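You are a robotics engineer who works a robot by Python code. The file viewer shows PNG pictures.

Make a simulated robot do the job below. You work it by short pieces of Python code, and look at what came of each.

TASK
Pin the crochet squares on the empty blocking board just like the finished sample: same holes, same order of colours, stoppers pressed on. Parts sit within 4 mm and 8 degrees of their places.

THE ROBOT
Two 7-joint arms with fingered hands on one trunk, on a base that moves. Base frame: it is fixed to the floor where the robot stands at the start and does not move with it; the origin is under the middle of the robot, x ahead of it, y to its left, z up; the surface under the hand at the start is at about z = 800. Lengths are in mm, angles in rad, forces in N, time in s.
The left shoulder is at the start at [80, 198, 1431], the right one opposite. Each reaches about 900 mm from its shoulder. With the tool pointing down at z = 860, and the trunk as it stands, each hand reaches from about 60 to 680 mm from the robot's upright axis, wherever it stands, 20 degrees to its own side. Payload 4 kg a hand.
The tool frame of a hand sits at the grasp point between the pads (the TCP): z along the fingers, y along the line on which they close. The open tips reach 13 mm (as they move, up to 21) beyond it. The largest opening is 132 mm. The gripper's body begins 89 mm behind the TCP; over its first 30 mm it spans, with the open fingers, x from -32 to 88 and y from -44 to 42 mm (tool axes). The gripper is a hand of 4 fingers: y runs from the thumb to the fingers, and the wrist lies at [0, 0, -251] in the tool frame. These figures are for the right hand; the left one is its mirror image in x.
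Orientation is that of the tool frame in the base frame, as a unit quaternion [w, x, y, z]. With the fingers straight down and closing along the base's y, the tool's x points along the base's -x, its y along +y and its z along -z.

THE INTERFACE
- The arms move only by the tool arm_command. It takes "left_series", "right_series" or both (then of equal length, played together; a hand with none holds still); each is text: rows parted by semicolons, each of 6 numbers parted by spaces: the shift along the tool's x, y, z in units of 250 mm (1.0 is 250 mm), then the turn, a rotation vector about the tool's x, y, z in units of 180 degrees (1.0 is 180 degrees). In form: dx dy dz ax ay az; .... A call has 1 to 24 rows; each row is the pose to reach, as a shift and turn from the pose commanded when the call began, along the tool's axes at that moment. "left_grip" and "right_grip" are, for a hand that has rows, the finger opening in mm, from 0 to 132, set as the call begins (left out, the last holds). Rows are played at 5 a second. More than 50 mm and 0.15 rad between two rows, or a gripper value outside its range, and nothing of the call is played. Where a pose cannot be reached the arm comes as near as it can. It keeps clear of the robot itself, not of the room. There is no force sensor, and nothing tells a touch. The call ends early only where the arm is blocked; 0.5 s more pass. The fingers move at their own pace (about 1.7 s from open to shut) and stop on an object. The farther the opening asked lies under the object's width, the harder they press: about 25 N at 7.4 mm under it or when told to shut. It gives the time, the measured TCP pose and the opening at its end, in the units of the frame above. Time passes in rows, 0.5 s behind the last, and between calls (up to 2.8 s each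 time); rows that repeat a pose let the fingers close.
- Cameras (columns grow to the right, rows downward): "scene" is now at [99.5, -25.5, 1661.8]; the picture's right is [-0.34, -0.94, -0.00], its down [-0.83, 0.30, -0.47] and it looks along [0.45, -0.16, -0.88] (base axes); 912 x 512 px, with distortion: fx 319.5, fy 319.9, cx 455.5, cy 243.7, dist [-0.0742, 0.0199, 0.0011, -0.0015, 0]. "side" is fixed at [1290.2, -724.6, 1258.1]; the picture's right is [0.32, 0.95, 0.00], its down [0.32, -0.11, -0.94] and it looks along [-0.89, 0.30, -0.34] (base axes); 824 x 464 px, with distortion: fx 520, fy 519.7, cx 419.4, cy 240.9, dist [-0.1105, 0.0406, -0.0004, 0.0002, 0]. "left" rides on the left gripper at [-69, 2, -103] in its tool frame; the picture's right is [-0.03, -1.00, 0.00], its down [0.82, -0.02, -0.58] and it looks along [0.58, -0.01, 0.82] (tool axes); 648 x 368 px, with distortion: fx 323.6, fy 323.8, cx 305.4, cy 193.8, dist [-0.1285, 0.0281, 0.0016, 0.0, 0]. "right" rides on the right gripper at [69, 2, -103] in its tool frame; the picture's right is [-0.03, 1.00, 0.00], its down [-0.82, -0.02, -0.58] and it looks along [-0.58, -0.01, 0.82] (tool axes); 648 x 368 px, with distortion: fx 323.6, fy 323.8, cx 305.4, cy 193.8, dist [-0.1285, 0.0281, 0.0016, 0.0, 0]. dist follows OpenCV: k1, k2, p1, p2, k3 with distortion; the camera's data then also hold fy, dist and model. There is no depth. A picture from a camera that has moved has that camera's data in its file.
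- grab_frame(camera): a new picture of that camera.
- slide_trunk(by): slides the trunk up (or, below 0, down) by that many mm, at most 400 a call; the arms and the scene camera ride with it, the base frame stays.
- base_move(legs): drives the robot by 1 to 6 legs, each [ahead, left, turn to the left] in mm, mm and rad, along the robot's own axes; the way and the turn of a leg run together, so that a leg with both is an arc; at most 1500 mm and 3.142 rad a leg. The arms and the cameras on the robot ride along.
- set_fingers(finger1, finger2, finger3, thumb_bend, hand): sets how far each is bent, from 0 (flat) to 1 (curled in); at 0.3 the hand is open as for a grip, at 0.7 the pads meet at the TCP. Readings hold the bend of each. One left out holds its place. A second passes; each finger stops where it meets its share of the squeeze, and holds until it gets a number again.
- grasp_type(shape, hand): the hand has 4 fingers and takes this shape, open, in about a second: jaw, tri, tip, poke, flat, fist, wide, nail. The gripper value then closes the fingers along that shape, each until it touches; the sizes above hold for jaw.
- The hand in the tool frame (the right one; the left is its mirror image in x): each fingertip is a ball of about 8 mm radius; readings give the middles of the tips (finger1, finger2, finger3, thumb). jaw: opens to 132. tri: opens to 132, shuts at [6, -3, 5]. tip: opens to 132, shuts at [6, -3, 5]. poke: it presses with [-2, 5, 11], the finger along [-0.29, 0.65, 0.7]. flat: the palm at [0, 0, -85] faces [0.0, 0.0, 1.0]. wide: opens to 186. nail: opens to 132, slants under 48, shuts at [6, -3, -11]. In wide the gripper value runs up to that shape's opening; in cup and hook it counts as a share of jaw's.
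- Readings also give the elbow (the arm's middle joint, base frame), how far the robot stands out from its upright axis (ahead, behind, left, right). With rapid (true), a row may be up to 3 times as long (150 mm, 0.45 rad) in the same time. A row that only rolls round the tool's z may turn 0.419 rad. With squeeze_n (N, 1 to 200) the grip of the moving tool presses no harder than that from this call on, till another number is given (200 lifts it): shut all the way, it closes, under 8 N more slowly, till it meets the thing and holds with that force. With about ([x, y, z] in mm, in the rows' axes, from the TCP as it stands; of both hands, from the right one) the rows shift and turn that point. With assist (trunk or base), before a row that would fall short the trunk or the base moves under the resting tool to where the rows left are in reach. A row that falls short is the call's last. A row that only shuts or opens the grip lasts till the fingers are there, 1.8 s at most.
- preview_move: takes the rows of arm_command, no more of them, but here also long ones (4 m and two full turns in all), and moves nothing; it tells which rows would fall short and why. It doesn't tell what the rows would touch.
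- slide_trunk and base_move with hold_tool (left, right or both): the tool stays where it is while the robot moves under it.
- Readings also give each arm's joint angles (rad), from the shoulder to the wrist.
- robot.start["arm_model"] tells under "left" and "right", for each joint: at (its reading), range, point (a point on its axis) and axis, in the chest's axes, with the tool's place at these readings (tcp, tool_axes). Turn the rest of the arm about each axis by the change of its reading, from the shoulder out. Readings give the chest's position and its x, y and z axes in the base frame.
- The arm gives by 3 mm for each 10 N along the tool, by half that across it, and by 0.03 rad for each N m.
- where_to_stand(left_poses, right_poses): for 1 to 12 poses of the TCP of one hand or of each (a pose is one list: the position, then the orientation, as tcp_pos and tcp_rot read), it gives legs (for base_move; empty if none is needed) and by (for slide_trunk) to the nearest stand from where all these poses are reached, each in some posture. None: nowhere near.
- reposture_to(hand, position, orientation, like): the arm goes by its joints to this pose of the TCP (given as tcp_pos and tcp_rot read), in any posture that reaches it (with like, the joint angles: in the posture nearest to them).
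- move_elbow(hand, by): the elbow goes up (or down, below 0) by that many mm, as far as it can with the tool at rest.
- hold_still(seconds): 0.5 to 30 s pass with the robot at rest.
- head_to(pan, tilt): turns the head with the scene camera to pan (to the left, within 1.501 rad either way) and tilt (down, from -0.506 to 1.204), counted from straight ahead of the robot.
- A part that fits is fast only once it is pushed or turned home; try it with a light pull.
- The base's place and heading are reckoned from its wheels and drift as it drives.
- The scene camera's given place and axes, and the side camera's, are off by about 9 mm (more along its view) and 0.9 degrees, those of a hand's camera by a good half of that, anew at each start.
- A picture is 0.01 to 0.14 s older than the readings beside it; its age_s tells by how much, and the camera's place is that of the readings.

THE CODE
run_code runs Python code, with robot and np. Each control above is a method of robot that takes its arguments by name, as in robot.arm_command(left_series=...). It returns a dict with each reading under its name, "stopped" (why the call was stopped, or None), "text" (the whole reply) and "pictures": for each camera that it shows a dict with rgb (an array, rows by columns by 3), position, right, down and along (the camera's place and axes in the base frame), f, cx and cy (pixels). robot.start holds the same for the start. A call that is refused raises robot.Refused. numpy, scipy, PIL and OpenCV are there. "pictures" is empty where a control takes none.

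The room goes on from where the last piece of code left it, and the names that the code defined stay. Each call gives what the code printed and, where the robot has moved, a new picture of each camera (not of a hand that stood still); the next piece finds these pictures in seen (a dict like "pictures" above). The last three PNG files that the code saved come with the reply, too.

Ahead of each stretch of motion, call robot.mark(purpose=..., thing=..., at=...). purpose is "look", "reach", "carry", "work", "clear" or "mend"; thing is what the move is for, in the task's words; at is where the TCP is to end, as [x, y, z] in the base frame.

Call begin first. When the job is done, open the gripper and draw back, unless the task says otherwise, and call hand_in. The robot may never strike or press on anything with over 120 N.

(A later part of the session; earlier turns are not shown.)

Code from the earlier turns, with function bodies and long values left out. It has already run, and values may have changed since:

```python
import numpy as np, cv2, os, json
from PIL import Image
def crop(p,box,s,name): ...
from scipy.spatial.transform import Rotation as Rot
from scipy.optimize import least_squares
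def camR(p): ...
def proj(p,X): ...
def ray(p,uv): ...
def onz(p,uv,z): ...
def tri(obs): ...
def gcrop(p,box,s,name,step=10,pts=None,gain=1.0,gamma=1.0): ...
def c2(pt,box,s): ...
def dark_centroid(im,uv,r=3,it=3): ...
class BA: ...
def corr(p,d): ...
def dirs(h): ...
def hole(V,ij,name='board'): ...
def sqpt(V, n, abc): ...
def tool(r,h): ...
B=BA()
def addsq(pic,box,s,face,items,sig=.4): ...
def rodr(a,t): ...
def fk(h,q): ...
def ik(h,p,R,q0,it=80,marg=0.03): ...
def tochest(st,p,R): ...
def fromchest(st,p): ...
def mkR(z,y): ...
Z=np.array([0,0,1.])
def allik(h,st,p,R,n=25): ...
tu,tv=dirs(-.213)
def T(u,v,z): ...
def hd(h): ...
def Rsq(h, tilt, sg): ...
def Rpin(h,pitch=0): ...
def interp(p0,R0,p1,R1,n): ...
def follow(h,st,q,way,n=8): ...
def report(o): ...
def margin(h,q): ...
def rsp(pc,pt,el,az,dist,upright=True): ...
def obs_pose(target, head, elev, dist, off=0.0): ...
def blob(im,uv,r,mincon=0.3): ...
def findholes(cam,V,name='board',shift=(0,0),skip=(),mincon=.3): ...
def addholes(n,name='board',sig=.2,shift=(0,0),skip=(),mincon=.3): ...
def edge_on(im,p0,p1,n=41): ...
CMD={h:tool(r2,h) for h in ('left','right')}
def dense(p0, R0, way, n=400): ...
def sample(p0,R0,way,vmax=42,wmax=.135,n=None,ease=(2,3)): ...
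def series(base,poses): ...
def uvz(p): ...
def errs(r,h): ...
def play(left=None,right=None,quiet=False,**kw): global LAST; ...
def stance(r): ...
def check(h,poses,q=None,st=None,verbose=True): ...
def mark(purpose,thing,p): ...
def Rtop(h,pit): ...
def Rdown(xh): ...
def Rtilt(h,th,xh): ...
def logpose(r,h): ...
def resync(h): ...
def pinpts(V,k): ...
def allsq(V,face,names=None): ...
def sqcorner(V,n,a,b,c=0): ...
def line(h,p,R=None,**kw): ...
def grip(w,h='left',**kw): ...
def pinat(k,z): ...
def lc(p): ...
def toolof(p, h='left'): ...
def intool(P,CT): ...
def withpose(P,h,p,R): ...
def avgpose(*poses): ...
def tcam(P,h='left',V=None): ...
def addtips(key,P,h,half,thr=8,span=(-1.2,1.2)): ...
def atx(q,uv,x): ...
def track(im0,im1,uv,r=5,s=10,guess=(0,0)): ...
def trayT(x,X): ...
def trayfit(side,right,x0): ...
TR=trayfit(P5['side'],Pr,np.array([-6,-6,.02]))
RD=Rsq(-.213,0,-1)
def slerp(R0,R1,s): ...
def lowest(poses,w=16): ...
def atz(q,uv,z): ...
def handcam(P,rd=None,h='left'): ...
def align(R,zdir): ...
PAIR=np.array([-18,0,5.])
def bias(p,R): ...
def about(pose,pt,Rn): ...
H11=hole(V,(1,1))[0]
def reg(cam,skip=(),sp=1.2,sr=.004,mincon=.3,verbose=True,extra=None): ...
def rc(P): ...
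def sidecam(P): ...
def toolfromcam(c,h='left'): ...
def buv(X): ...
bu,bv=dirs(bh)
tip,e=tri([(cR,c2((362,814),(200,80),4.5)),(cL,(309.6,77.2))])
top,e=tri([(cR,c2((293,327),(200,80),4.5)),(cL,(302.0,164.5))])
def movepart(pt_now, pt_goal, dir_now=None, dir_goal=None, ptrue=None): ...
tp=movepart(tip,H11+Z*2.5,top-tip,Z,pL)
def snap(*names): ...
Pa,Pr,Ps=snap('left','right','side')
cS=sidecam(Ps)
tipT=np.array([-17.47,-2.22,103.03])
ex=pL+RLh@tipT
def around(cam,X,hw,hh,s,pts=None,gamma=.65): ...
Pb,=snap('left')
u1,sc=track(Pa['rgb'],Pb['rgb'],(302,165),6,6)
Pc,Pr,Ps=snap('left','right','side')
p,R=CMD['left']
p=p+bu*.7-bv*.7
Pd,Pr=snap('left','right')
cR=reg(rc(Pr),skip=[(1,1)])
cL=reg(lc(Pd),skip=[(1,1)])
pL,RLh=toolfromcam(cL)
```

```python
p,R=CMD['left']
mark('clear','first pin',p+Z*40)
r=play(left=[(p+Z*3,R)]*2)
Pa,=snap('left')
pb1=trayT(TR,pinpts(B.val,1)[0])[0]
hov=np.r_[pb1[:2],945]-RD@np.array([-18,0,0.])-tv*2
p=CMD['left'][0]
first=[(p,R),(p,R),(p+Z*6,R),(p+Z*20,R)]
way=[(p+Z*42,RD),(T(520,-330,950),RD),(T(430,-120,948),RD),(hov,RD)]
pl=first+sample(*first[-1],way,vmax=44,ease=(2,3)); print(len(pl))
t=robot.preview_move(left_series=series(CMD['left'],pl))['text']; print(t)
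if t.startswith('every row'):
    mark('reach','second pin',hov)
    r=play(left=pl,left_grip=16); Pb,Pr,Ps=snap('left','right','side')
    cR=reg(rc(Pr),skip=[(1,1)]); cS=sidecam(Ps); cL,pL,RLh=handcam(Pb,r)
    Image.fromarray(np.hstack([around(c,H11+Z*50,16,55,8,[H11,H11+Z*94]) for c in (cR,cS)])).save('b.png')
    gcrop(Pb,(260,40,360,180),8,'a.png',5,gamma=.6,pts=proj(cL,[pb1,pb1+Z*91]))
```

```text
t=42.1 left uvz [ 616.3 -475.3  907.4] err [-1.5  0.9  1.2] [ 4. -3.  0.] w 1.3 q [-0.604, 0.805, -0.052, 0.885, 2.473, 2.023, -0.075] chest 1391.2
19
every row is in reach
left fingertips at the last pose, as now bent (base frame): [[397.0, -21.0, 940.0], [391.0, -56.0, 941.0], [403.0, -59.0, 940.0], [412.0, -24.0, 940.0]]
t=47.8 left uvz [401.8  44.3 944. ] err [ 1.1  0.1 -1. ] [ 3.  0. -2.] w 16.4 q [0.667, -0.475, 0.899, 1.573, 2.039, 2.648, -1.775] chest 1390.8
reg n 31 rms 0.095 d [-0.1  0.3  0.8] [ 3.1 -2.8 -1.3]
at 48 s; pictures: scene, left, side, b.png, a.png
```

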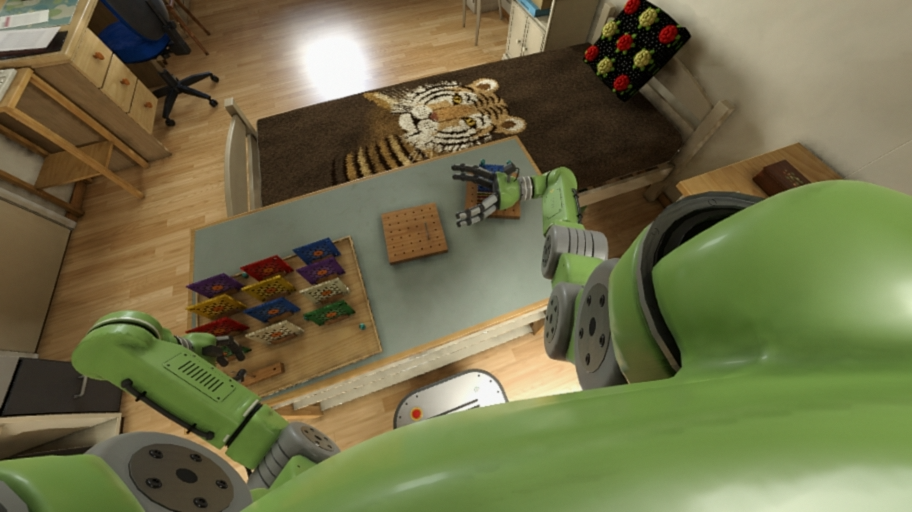

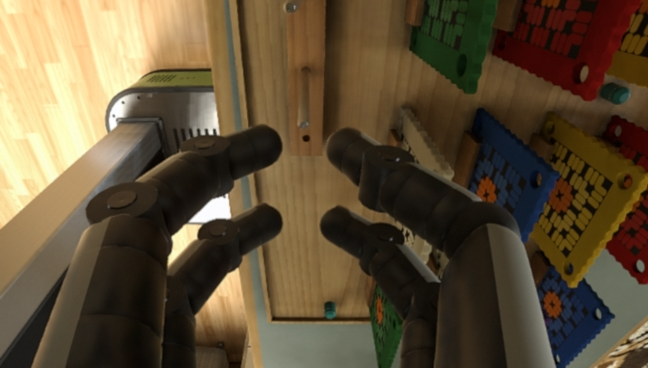

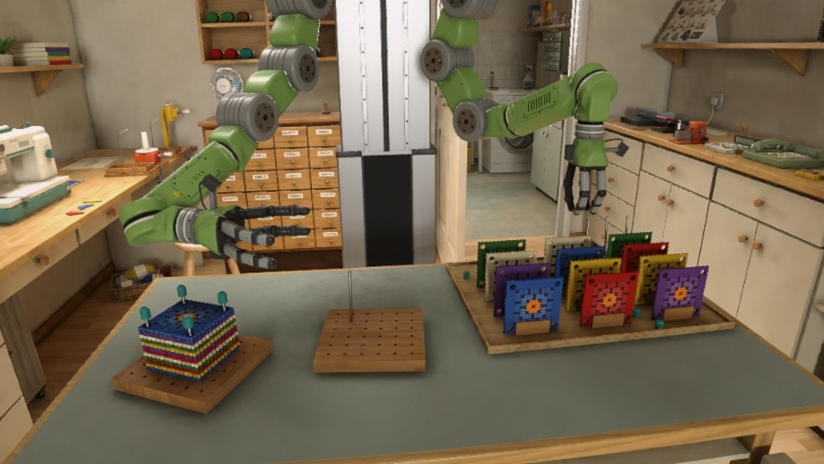

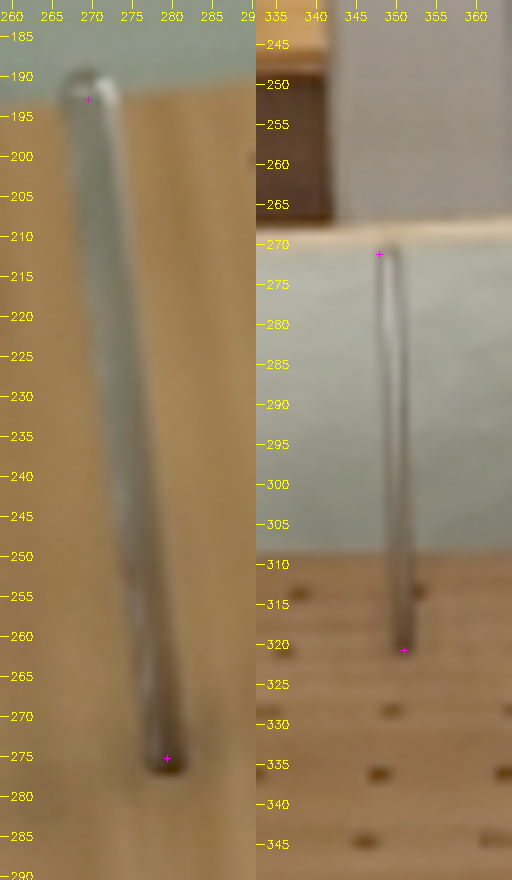

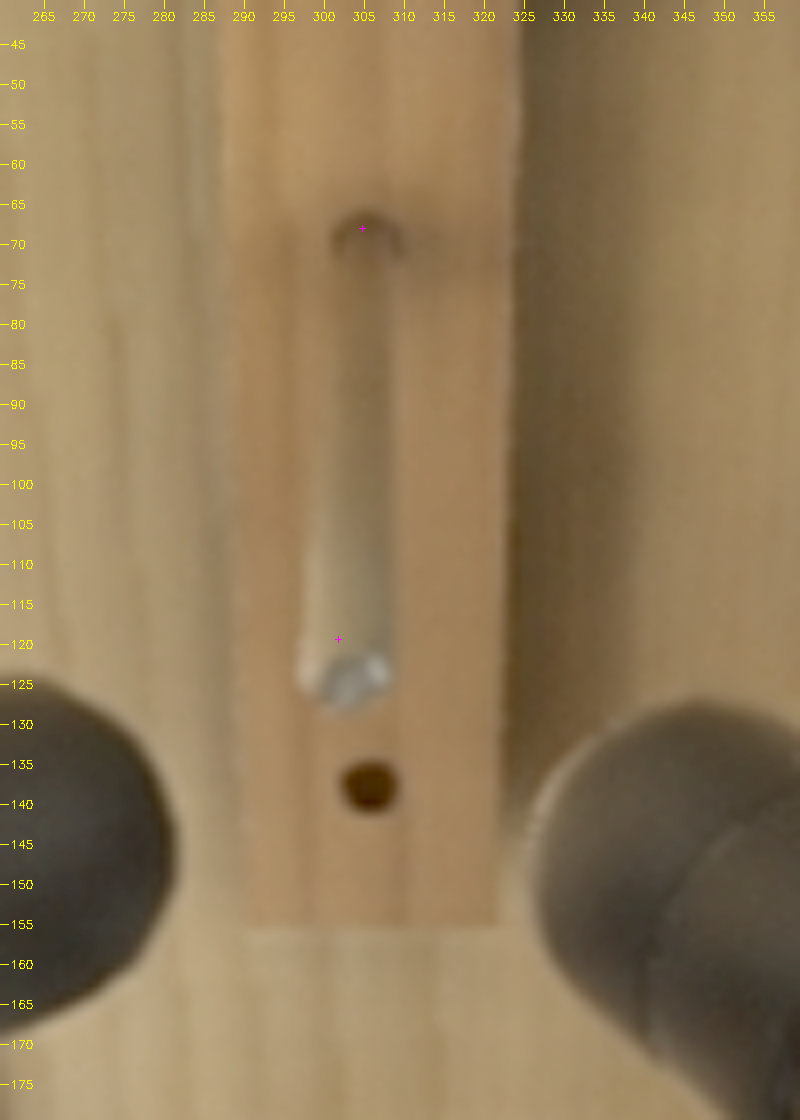

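```python
X,e=tri([(cR,(269.6,191.2)),(cS,(349.0,270.8))]); print('first pin top',buv(X)-buv(H11),e)
def pin_reach(cL,pL,RLh,uvtop,uvbase,name):
    top=onz(cL,uvtop,915.5)[0]; base=onz(cL,uvbase,824.5)[0]; ax=(base-top)/np.linalg.norm(base-top)
    print('top',RLh.T@(top-pL),'base',RLh.T@(base-pL),'lean',np.degrees(np.arccos(-ax[2])))
    # relative to the tool, so that reading errors drop out
    p,R=CMD['left']; tT=RLh.T@(top-pL); aT=RLh.T@ax
    Rg=align(R,R@aT); pg=p+R@(tT+aT*11.5)-Rg@PAIR
    mark('reach',name,pg); r=play(left=line('left',pg,Rg,vmax=16))
    Pa,=snap('left'); gcrop(Pa,(265,65,345,190),9,'a.png',5,gamma=.6,pts=proj(tcam(Pa),[[-18,0,-6.5],[-18,0,84.5]]))
    return Pa
Pa=pin_reach(cL,pL,RLh,(302.8,125.2),(305.3,69.8),'second pin')
```

```text
first pin top [ 0.1   1.57 94.69] [array([-0.2, -0.3]), array([-0.1,  0.1])]
top [-16.72   0.54  28.64] base [-17.94   0.63 119.64] lean 0.8859246918852263
t=48.9 left uvz [400.2  43.6 910.1] err [0.1 0.5 0.5] [-3. -1.  0.] w 16.4 q [0.661, -0.417, 0.723, 1.621, 2.168, 2.48, -1.635] chest 1390.8
at 49 s; pictures: scene, left, side, a.png
```

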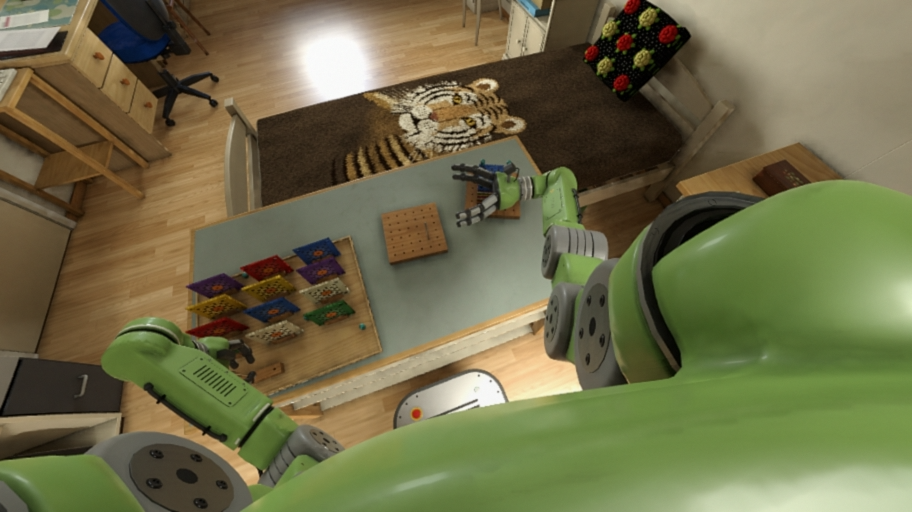

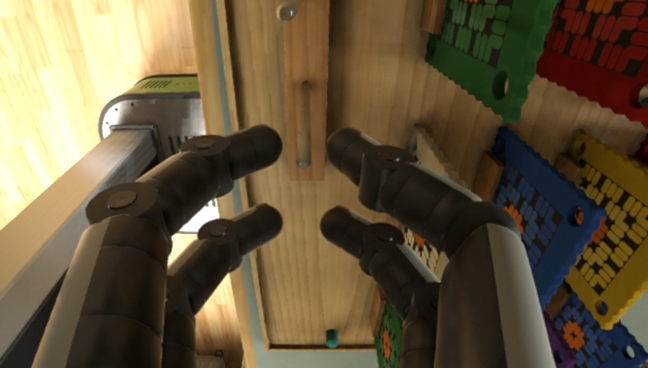

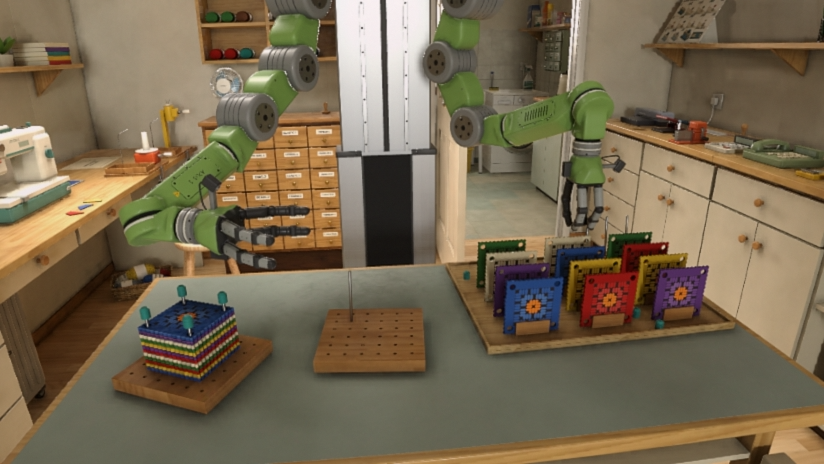

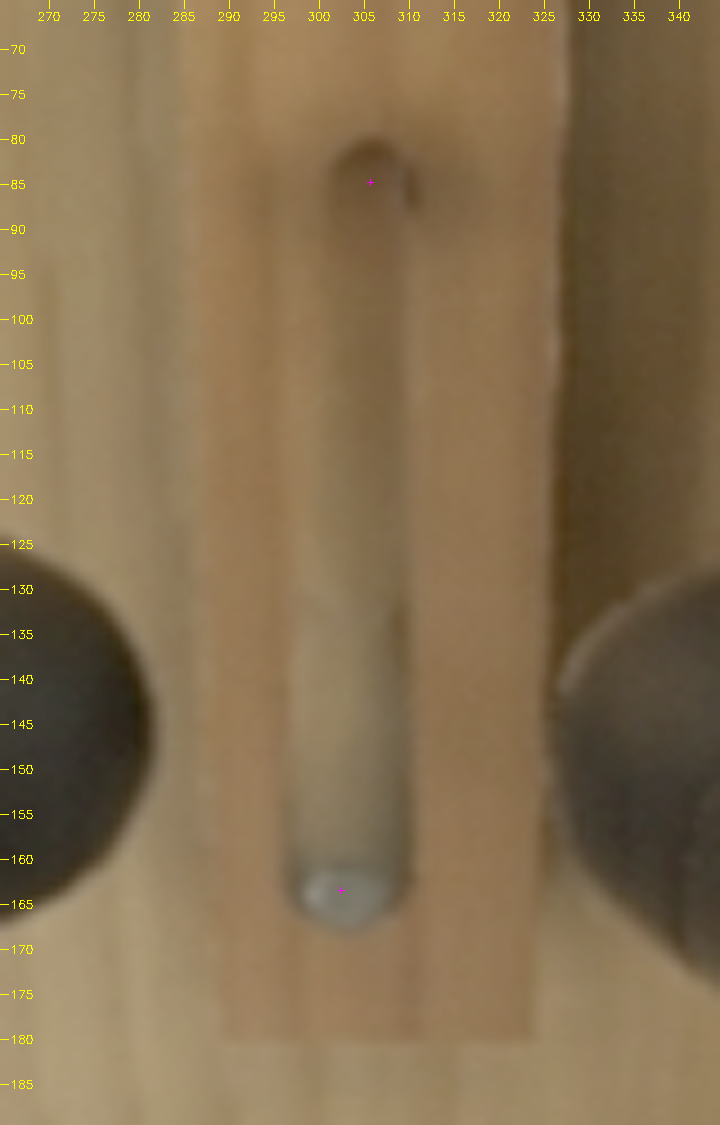

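```python
def pin_carry(ijh,name,via,off=np.zeros(3),zt=7,rise=36):
    r=grip(2.5,squeeze_n=5); print(r['left_fingertips'])
    Pb,=snap('left'); u1,sc=track(Pa['rgb'],Pb['rgb'],(303,165),4,6); print('top moved',u1-(303,165),sc)
    ft=np.array(r['left_fingertips'])
    if ft[0,1]-ft[3,1]<15.5 or np.abs(u1-(303,165)).max()>3.5: print('check the grip'); return None
    Hh=hole(B.val,ijh)[0]; tgt=Hh+Z*zt-RD@np.array([-18,0,103.5])-off
    p,R=CMD['left']
    first=[(p-R[:,2]*d,R) for d in (2,8,16)]+[(p-R[:,2]*24,slerp(R,RD,.2))]
    q=first[-1][0]; way=[(q+Z*(rise-24),slerp(R,RD,.5))]+[(w,RD) for w in via]+[(np.r_[tgt[:2],tgt[2]+18],RD),(tgt,RD)]
    pl=first+sample(*first[-1],way,vmax=42,ease=(3,4))
    t=robot.preview_move(left_series=series(CMD['left'],pl[:24]))['text']
    if not t.startswith('every row'): print(t); return None
    mark('carry',name,tgt); return play(left=pl)
def pin_look(ijh,skip=()):
    global cL,cR,cS,pL,RLh,Pa
    Hh=hole(B.val,ijh)[0]; Pa,Pr,Ps=snap('left','right','side')
    cR=reg(rc(Pr),skip=list(skip)+[ijh]); cL=reg(lc(Pa),skip=list(skip)+[ijh]); cS=sidecam(Ps); pL,RLh=toolfromcam(cL)
    print('tool-cmd',uvz(pL-CMD['left'][0]))
    tip=pL+RLh@np.array([-18,0,103.5]); top=pL+RLh@np.array([-18,0,-6.5]); print('nominal tip',buv(tip)-buv(Hh))
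    a=np.hstack([around(c,tip,16,16,14,[Hh,tip]) for c in (cL,cR,cS)]); b=np.hstack([around(c,top,16,16,14,[top]) for c in (cL,cR,cS)])
    Image.fromarray(np.vstack([a,b])).save('a.png')
r=pin_carry((1,4),'second pin',[T(425,-110,946),T(440,-280,946)],off=T(.5,2.5,.4))
if r: pin_look((1,4),[(1,1)])
```

```text
t=50.4 left uvz [400.   43.  909.9] err [-0.1 -0.   0.3] [-5. -3.  0.] w 2.4 q [0.66, -0.419, 0.721, 1.625, 2.169, 2.478, -1.634] chest 1390.8
[[-18.0, 7.1, 5.6], [17.8, 6.1, 3.8], [18.2, -5.3, 3.2], [-17.6, -10.0, 4.5]]
top moved [3.45 0.03] 0.6844148
t=55.6 left uvz [ 624.5 -395.6  930.1] err [ 0.1  2.7 -0.2] [1. 2. 0.] w 0.6 q [-0.478, 0.553, 0.159, 1.105, 2.309, 2.283, -0.354] chest 1391.6
reg n 31 rms 0.0775 d [-0.2  1.   1.4] [ 3.1 -1.6 -2.1]
reg n 18 rms 0.0875 d [-0.9 -0.6  0.7] [ 1.2 -1.8  1.5]
tool-cmd [-1.02  3.82 -0.03]
nominal tip [-1.79  1.21  6.58]
at 56 s; pictures: scene, left, side, a.png
```

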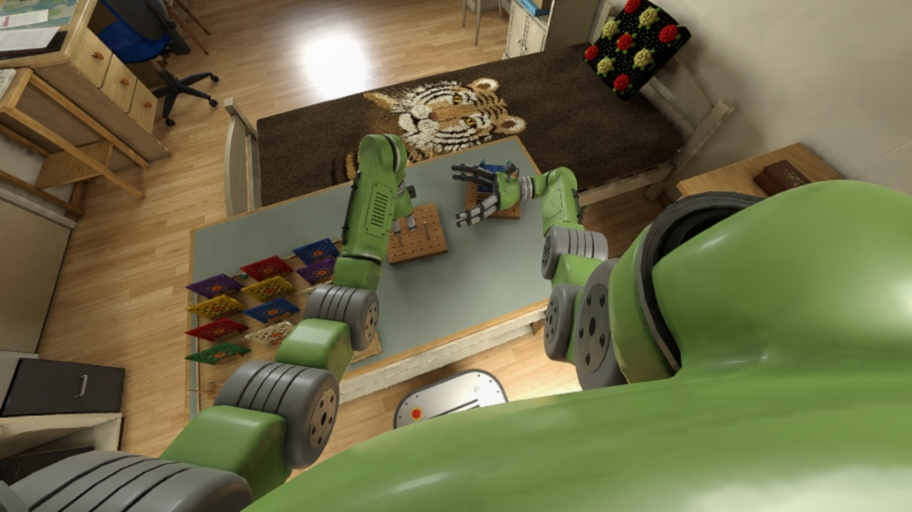

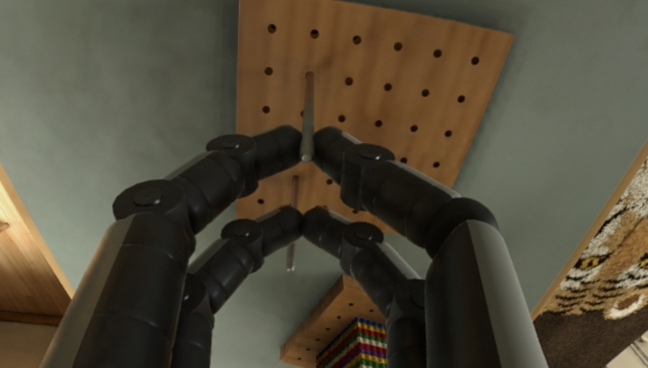

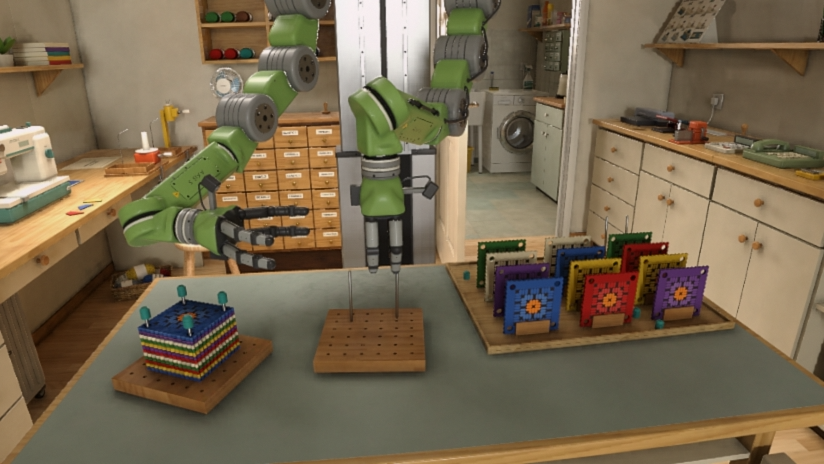

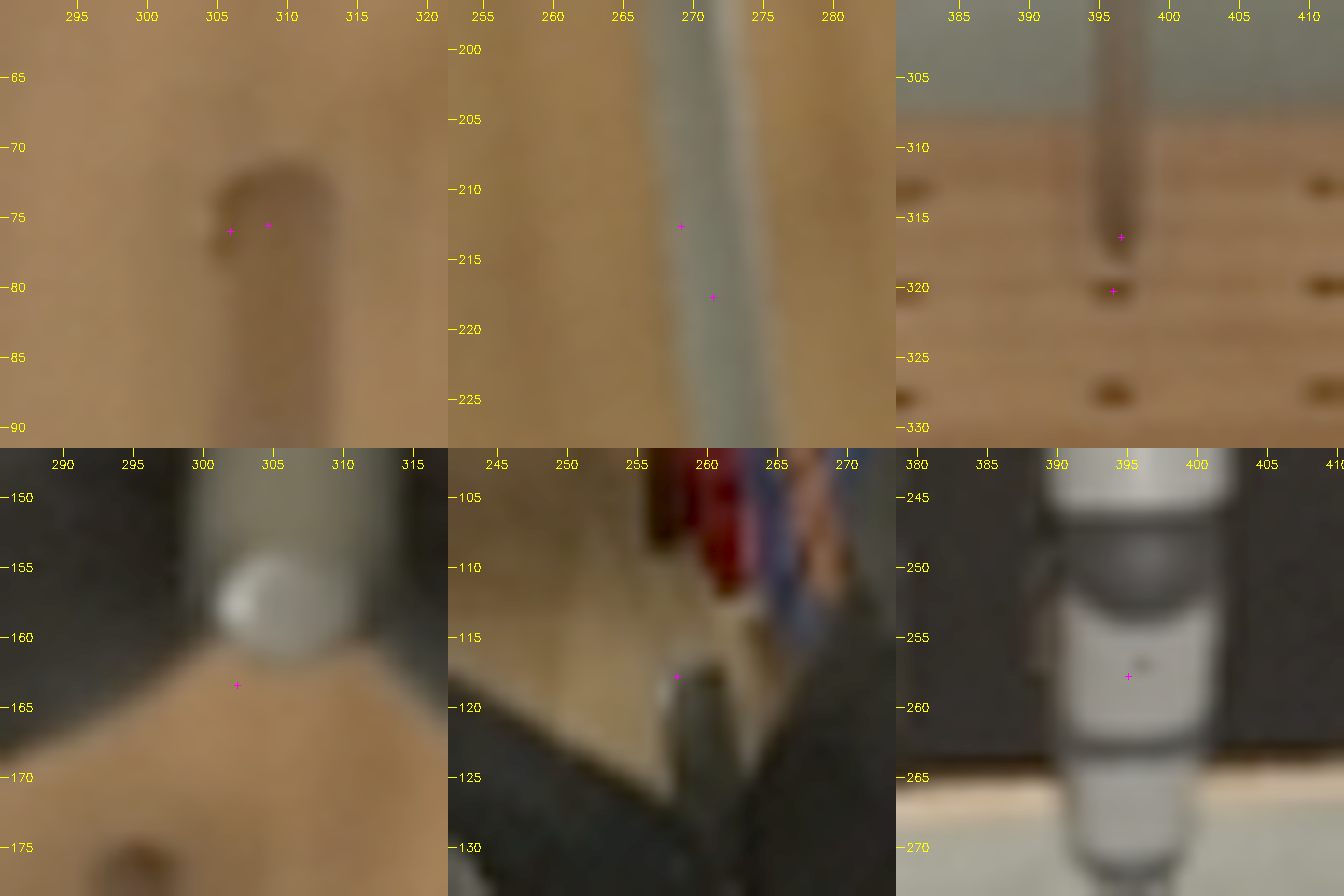

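```python
def pinfit(tipobs,topobs):
    f=lambda x:np.concatenate([(proj(c,x[:3])[0]-u)/s for c,u,s in tipobs]+[(proj(c,x[3:])[0]-u)/s for c,u,s in topobs]+[[(np.linalg.norm(x[:3]-x[3:])-110)/.3]])
    s=least_squares(f,np.r_[pL+RLh@[-18,0,103.5],pL+RLh@[-18,0,-6.5]]); print('res',s.fun.round(1)); return s.x[:3],s.x[3:]
H14=hole(B.val,(1,4))[0]
tip,top=pinfit([(cL,(309.7,74.4),.5),(cS,(396.4,317.3),.4)],[(cL,(305.7,157.7),.5),(cR,(259.5,118.2),.5)])
print(buv(tip)-buv(H14),RLh.T@(tip-pL),buv(top)-buv(H14),RLh.T@(top-pL))
gcrop(cR,(240,105,300,235),9,'b.png',5,gamma=.7,pts=proj(cR,[tip,top]))
```

```text
res [-0.3  0.7  1.7  0.8  0.4  0.1 -1.  -0.  -0.1]
[0.35 2.   5.45] [-18.56  -2.21 104.63] [ -0.74   2.8  115.4 ] [-19.55  -1.09  -5.32]
at 56 s; pictures: b.png
```

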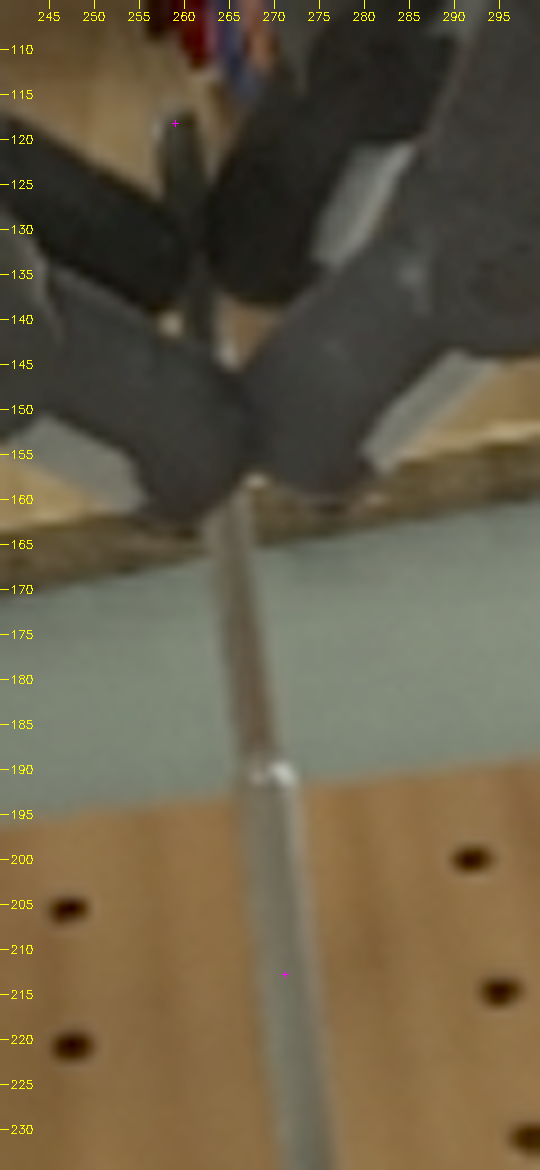

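```python
tip=tip-bv*.3; top=top-bv*.2
tp=movepart(tip,H14+Z*1.8,top-tip,Z,pL); tipT=RLh.T@(tip-pL)
r=play(left=[((CMD['left'][0]+tp[0])/2,slerp(CMD['left'][1],tp[1],.5)),tp])
def pin_look2(ijh,skip=()):
    global cL,cS,pL,RLh,Pa
    Hh=hole(B.val,ijh)[0]; Pa,Ps=snap('left','side')
    cL=reg(lc(Pa),skip=list(skip)+[ijh]); cS=sidecam(Ps); pL,RLh=toolfromcam(cL); ex=pL+RLh@tipT; print('tip',buv(ex)-buv(Hh))
    Image.fromarray(np.hstack([around(c,Hh,14,16,14,[Hh,ex]) for c in (cL,cS)]+[around(cL,pL+RLh@[-18,0,-6.5],14,16,14,[pL+RLh@[-18,0,-6.5]])])).save('a.png')
    return ex
ex=pin_look2((1,4),[(1,1)])
```

```text
t=56.4 left uvz [ 625.6 -398.8  926.4] err [ 0.8  2.2 -0.1] [-2.  3.  0.] w 0.6 q [-0.482, 0.578, 0.14, 1.073, 2.325, 2.26, -0.335] chest 1391.6
reg n 19 rms 0.115 d [-0.5 -0.7 -1.5] [ 0.3 -1.5  1. ]
tip [ 0.95 -0.7   1.04]
at 56 s; pictures: scene, left, side, a.png
```

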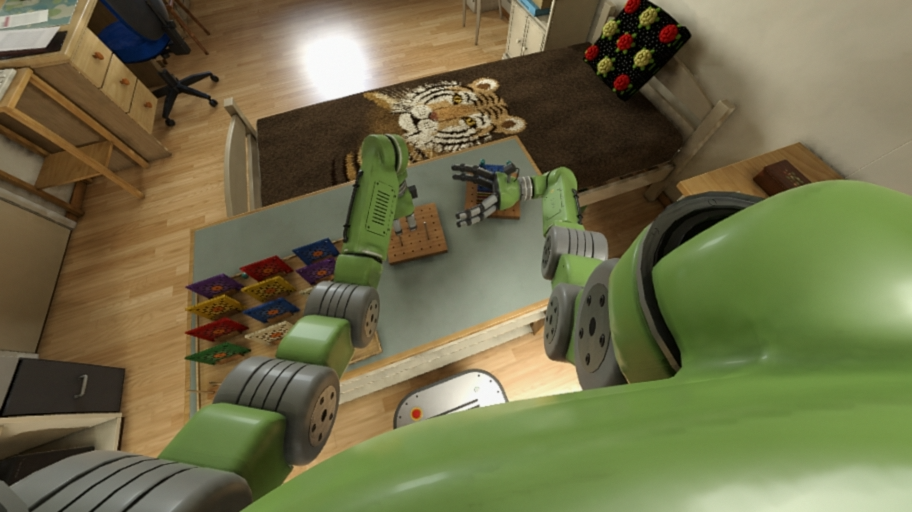

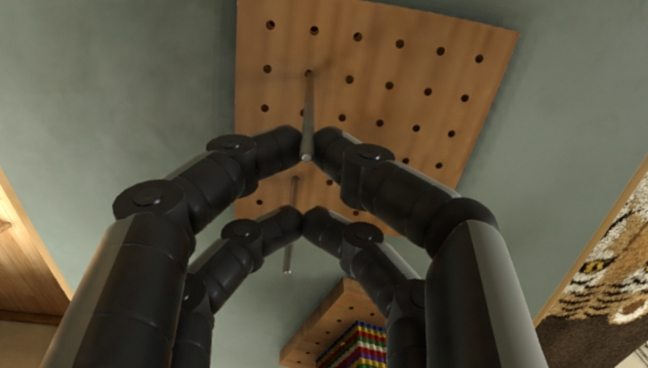

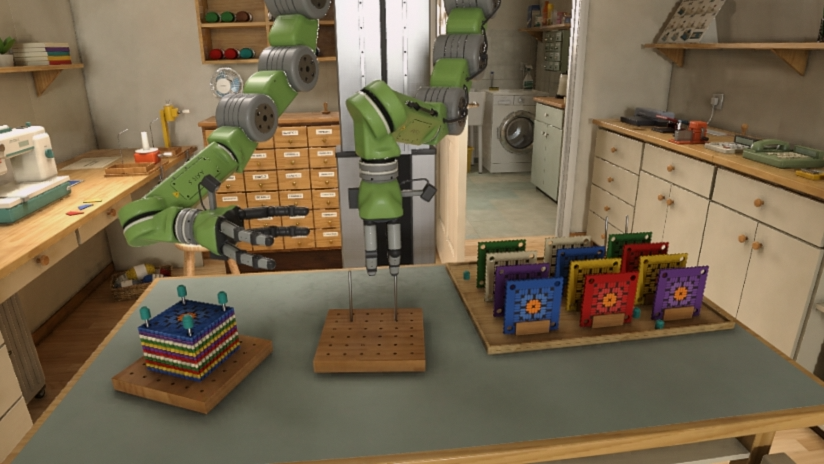

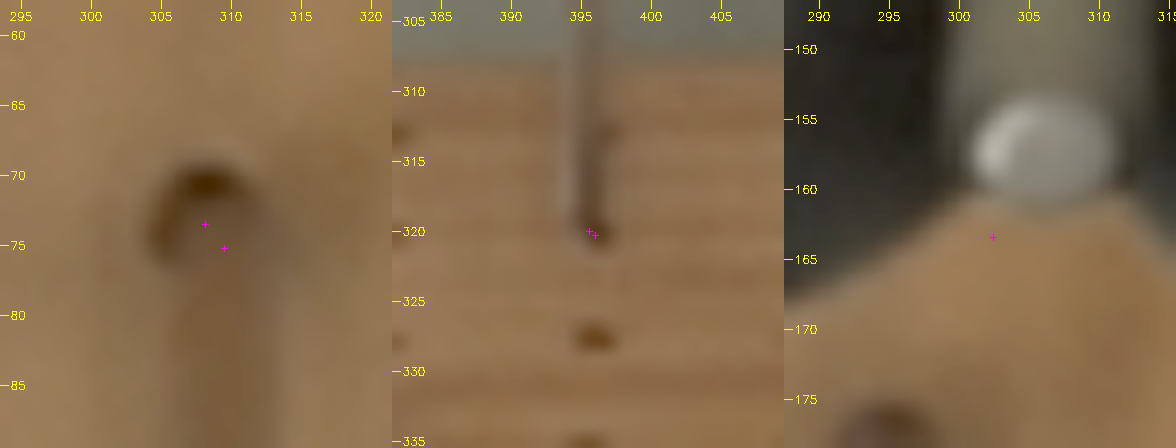

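```python
def pin_in(ijh,d,h0,name,skip=()):
    global Pc
    Hh=hole(B.val,ijh)[0]; p,R=CMD['left']; p=p+bu*d[0]+bv*d[1]
    mark('work',name,p-Z*(h0+18))
    play(left=[(p-Z*dz,R) for dz in (0,h0,h0+2.5,h0+5)])
    Pb,=snap('left'); u1,sc=track(Pa['rgb'],Pb['rgb'],(304,160),6,6); print('slid',u1-(304,160),sc)
    if np.abs(u1-(304,160)).max()>1.8: return False
    play(left=[(p-Z*(h0+dz),R) for dz in (9,13,16,18,19)])
    Pc,Pr,Ps=snap('left','right','side'); u1,sc=track(Pa['rgb'],Pc['rgb'],(304,160),6,8); print('slid',u1-(304,160),sc)
    cR=reg(rc(Pr),skip=list(skip)+[ijh]); cL=reg(lc(Pc),skip=list(skip)+[ijh]); pL,RLh=toolfromcam(cL); print('tip',buv(pL+RLh@tipT)-buv(Hh))
    Image.fromarray(np.hstack([around(c,Hh+Z*50,16,60,8,[Hh,Hh+Z*94.5]) for c in (cL,cR,sidecam(Ps))])).save('b.png')
    return True
print(pin_in((1,4),(-.7,.7),1.0,'second pin',[(1,1)]))
```

```text
t=57.5 left uvz [ 623.  -398.7  920.1] err [-1.3  1.4 -0.4] [-2.  3.  0.] w 0.6 q [-0.482, 0.574, 0.133, 1.075, 2.337, 2.243, -0.325] chest 1391.6
slid [-0.02 -0.04] 0.9943227
t=58.8 left uvz [ 624.  -399.1  907.3] err [-0.3  1.   0.8] [-2.  0.  0.] w 0.6 q [-0.482, 0.583, 0.105, 1.056, 2.375, 2.18, -0.286] chest 1391.6
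slid [-0.29  0.88] 0.9234714
reg n 31 rms 0.07 d [0.  1.1 1.4] [ 2.5 -0.8 -2.1]
reg n 17 rms 0.1025 d [-0.6 -1.9 -0.7] [ 2.7 -3.   1.6]
tip [ -0.44  -0.14 -17.08]
True
at 59 s; pictures: scene, left, side, b.png
```

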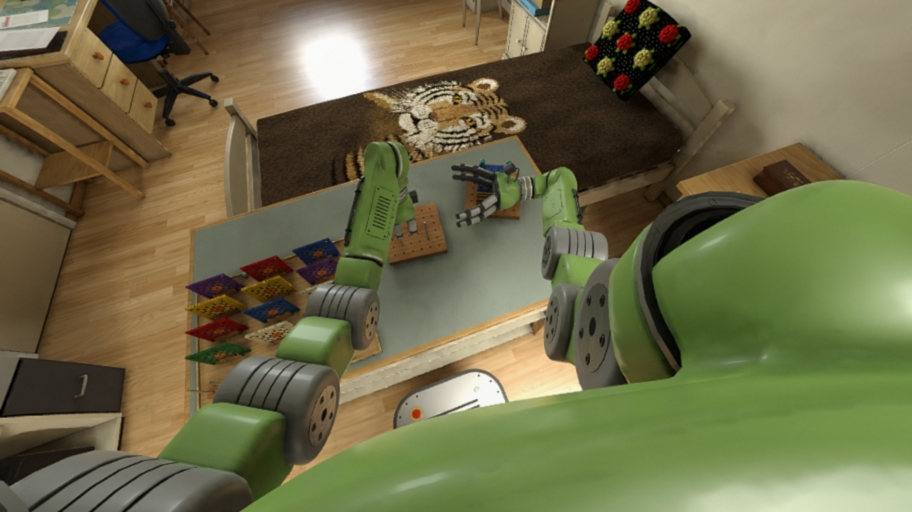

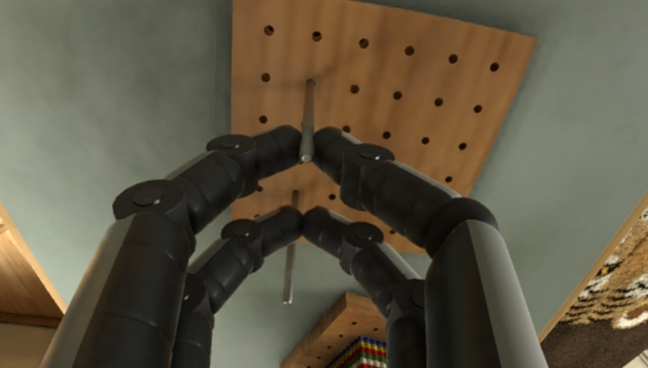

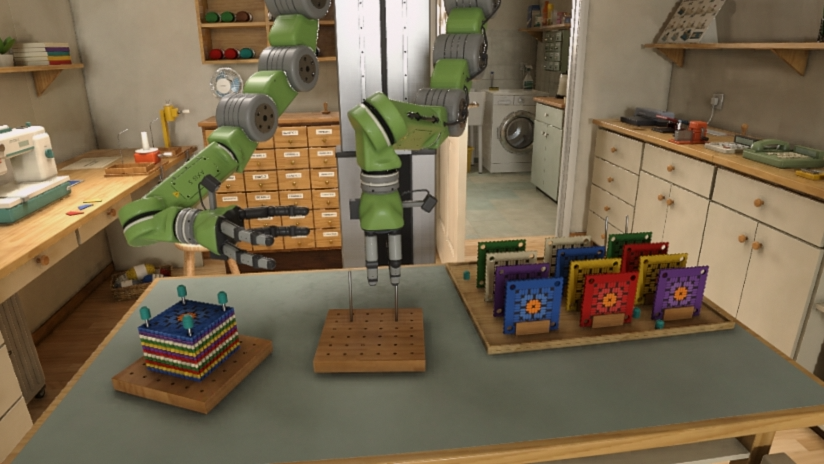

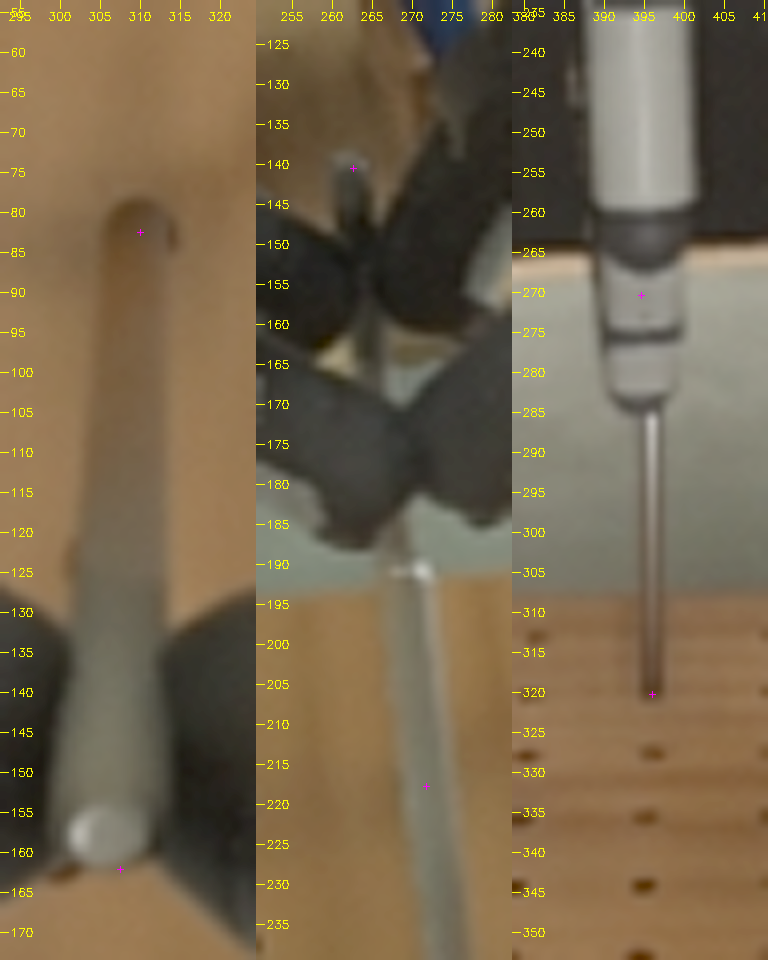

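```python
def pin_leave(d,name,nxt,k,via,up=1.5):
    global Pb,cL,cR,cS,pL,RLh
    p,R=CMD['left']; p=p+bu*d[0]+bv*d[1]+Z*up
    mark('clear',name,p+Z*40); play(left=[(p,R)]*2)
    Pq,=snap('left'); gcrop(Pq,(280,65,330,180),8,'c.png',5,gamma=.6)
    first=[(p,R),(p,R),(p+Z*6,R),(p+Z*20,R)]
    pb=trayT(TR,pinpts(B.val,k)[0])[0]; hov=np.r_[pb[:2],945]-RD@np.array([-18,0,0.])-tv*2
    way=[(p+Z*42,R)]+via+[(hov,RD)]
    pl=first+sample(*first[-1],way,vmax=44,ease=(2,3))
    t=robot.preview_move(left_series=series(CMD['left'],pl[:24]))['text']
    if not t.startswith('every row'): print(t); return
    mark('reach',nxt,hov); r=play(left=pl,left_grip=16); Pb,Pr,Ps=snap('left','right','side')
    cR=reg(rc(Pr),skip=[(1,1),(1,4),(4,1),(4,4)]); cS=sidecam(Ps); cL,pL,RLh=handcam(Pb,r)
    gcrop(Pb,(270,50,340,160),9,'a.png',5,gamma=.6,pts=proj(cL,[pb,pb+Z*91]))
def showpins(lst,name='b.png'):
    Image.fromarray(np.vstack([np.hstack([around(c,hole(B.val,q)[0]+Z*94.5,10,10,14,[hole(B.val,q)[0]+Z*94.5]) for q in lst]) for c in (cR,cS)])).save(name)
pin_leave((.5,-1.3),'second pin','third pin',2,[(T(520,-280,950),RD),(T(430,-60,948),RD)])
showpins([(1,1),(1,4)])
```

```text
t=59.4 left uvz [ 625.4 -398.8  908. ] err [0.8 2.7 0. ] [-2.  0.  0.] w 0.6 q [-0.483, 0.592, 0.101, 1.045, 2.377, 2.176, -0.281] chest 1391.6
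t=65.1 left uvz [401.2  95.1 943.8] err [ 1.5  0.7 -1.2] [ 2. -4.  3.] w 17.1 q [0.78, -0.375, 0.918, 1.431, 2.089, 2.588, -1.834] chest 1391.2
reg n 29 rms 0.075 d [-1.2  2.4  1.6] [ 4.1 -0.1  0.2]
at 65 s; pictures: scene, left, side, c.png, a.png, b.png
```

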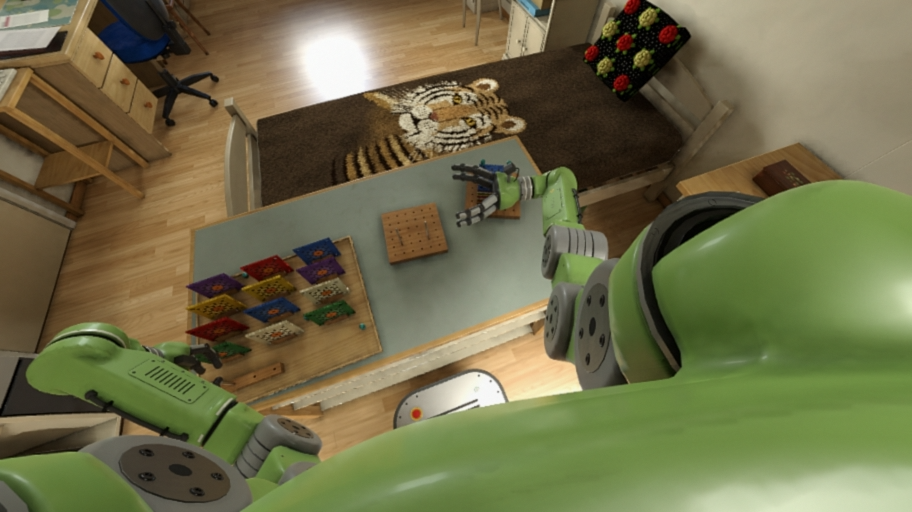

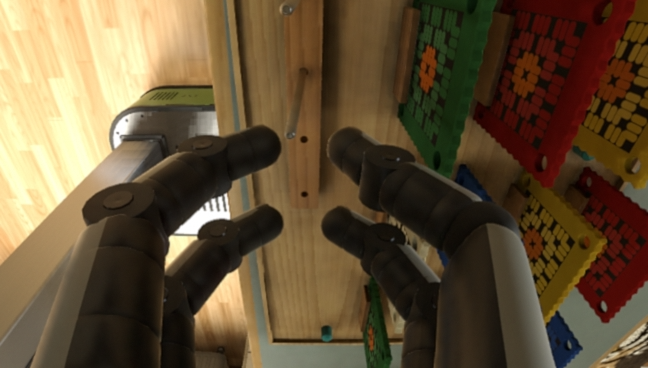

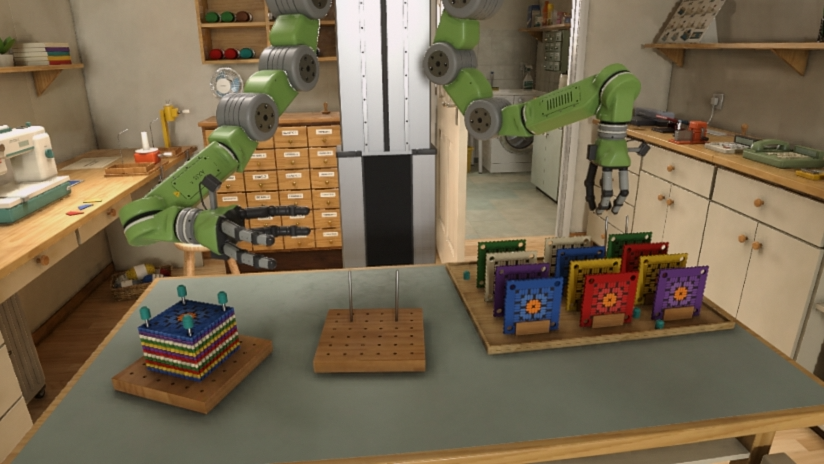

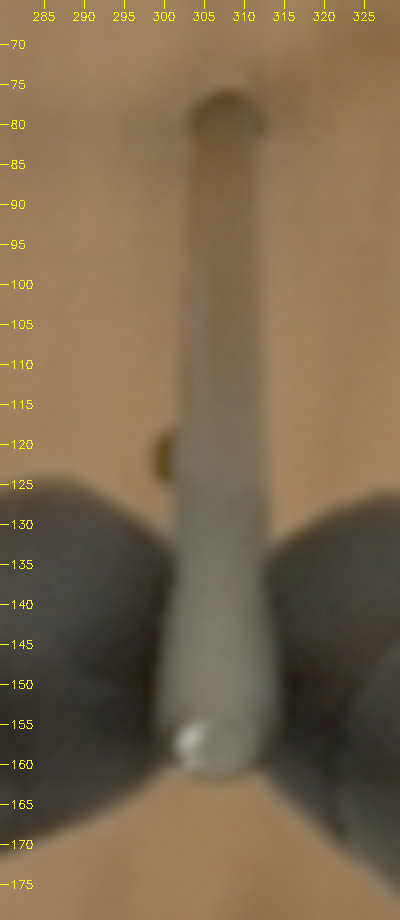

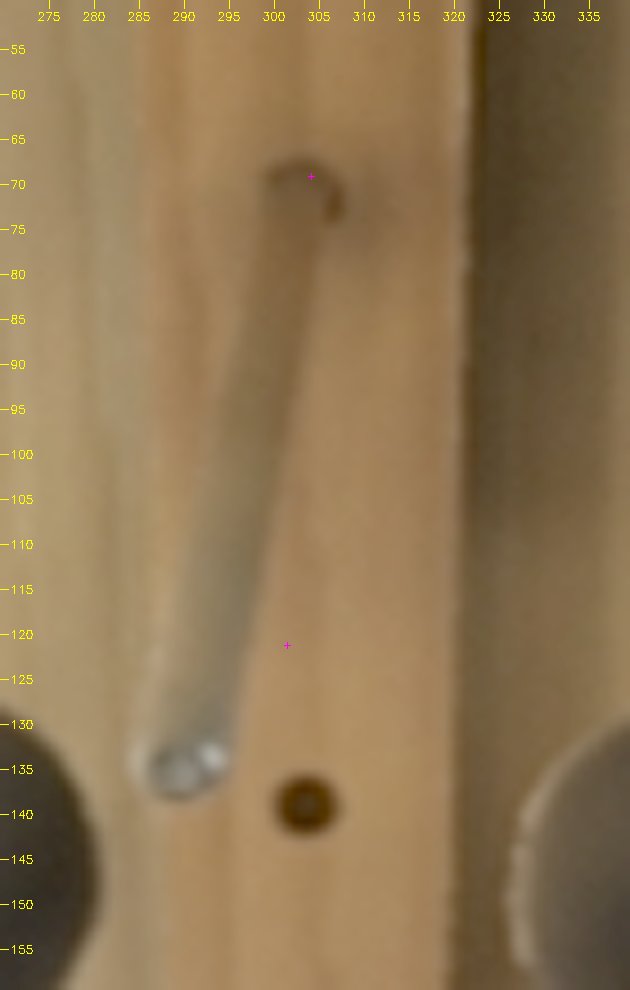

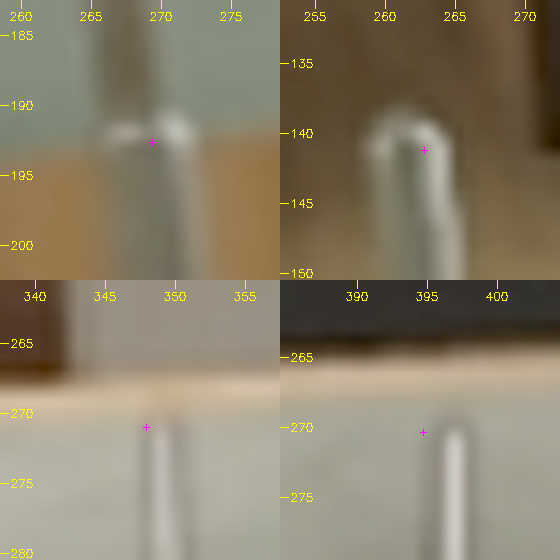

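```python
for q,a,b in (((1,1),(269.2,191.3),(349.0,270.8)),((1,4),(261.9,139.6),(396.9,270.4))):
    X,e=tri([(cR,a),(cS,b)]); print(q,buv(X)-buv(hole(B.val,q)[0]),e)
cc=reg(lc(Pc),skip=[(1,1),(1,4)]); ims=[]
for q in ((0,5),(1,5),(2,5),(0,4)):
    Hh=hole(B.val,q)[0]; an=np.linspace(0,2*np.pi,16,endpoint=False); ring=np.c_[np.cos(an),np.sin(an),0*an]*2.6
    ims.append(np.vstack([around(cc,Hh,9,9,18,None,gamma=.5),around(cc,Hh,9,9,18,np.vstack([Hh+ring,Hh+ring-Z*15]),gamma=.5)]))
Image.fromarray(np.hstack(ims)).save('a.png')
c0=B.cam('side'); ims=[]
for q in ((1,1),(1,4),(4,1),(4,4)):
    Hh=hole(B.val,q,'sample')[0]; ims.append(around(c0,Hh+Z*88,11,19,15,[Hh+Z*z for z in (70,80,90,100)],gamma=.8))
Image.fromarray(np.hstack(ims)).save('b.png')
```

```text
(1, 1) [-0.06  1.62 94.72] [array([-0.1, -0.2]), array([-0.1,  0.1])]
(1, 4) [-0.64  3.64 94.27] [array([0., 0.]), array([ 0., -0.])]
reg n 17 rms 0.1025 d [-0.6 -1.9 -0.7] [ 2.7 -3.   1.6]
at 65 s; pictures: a.png, b.png
```

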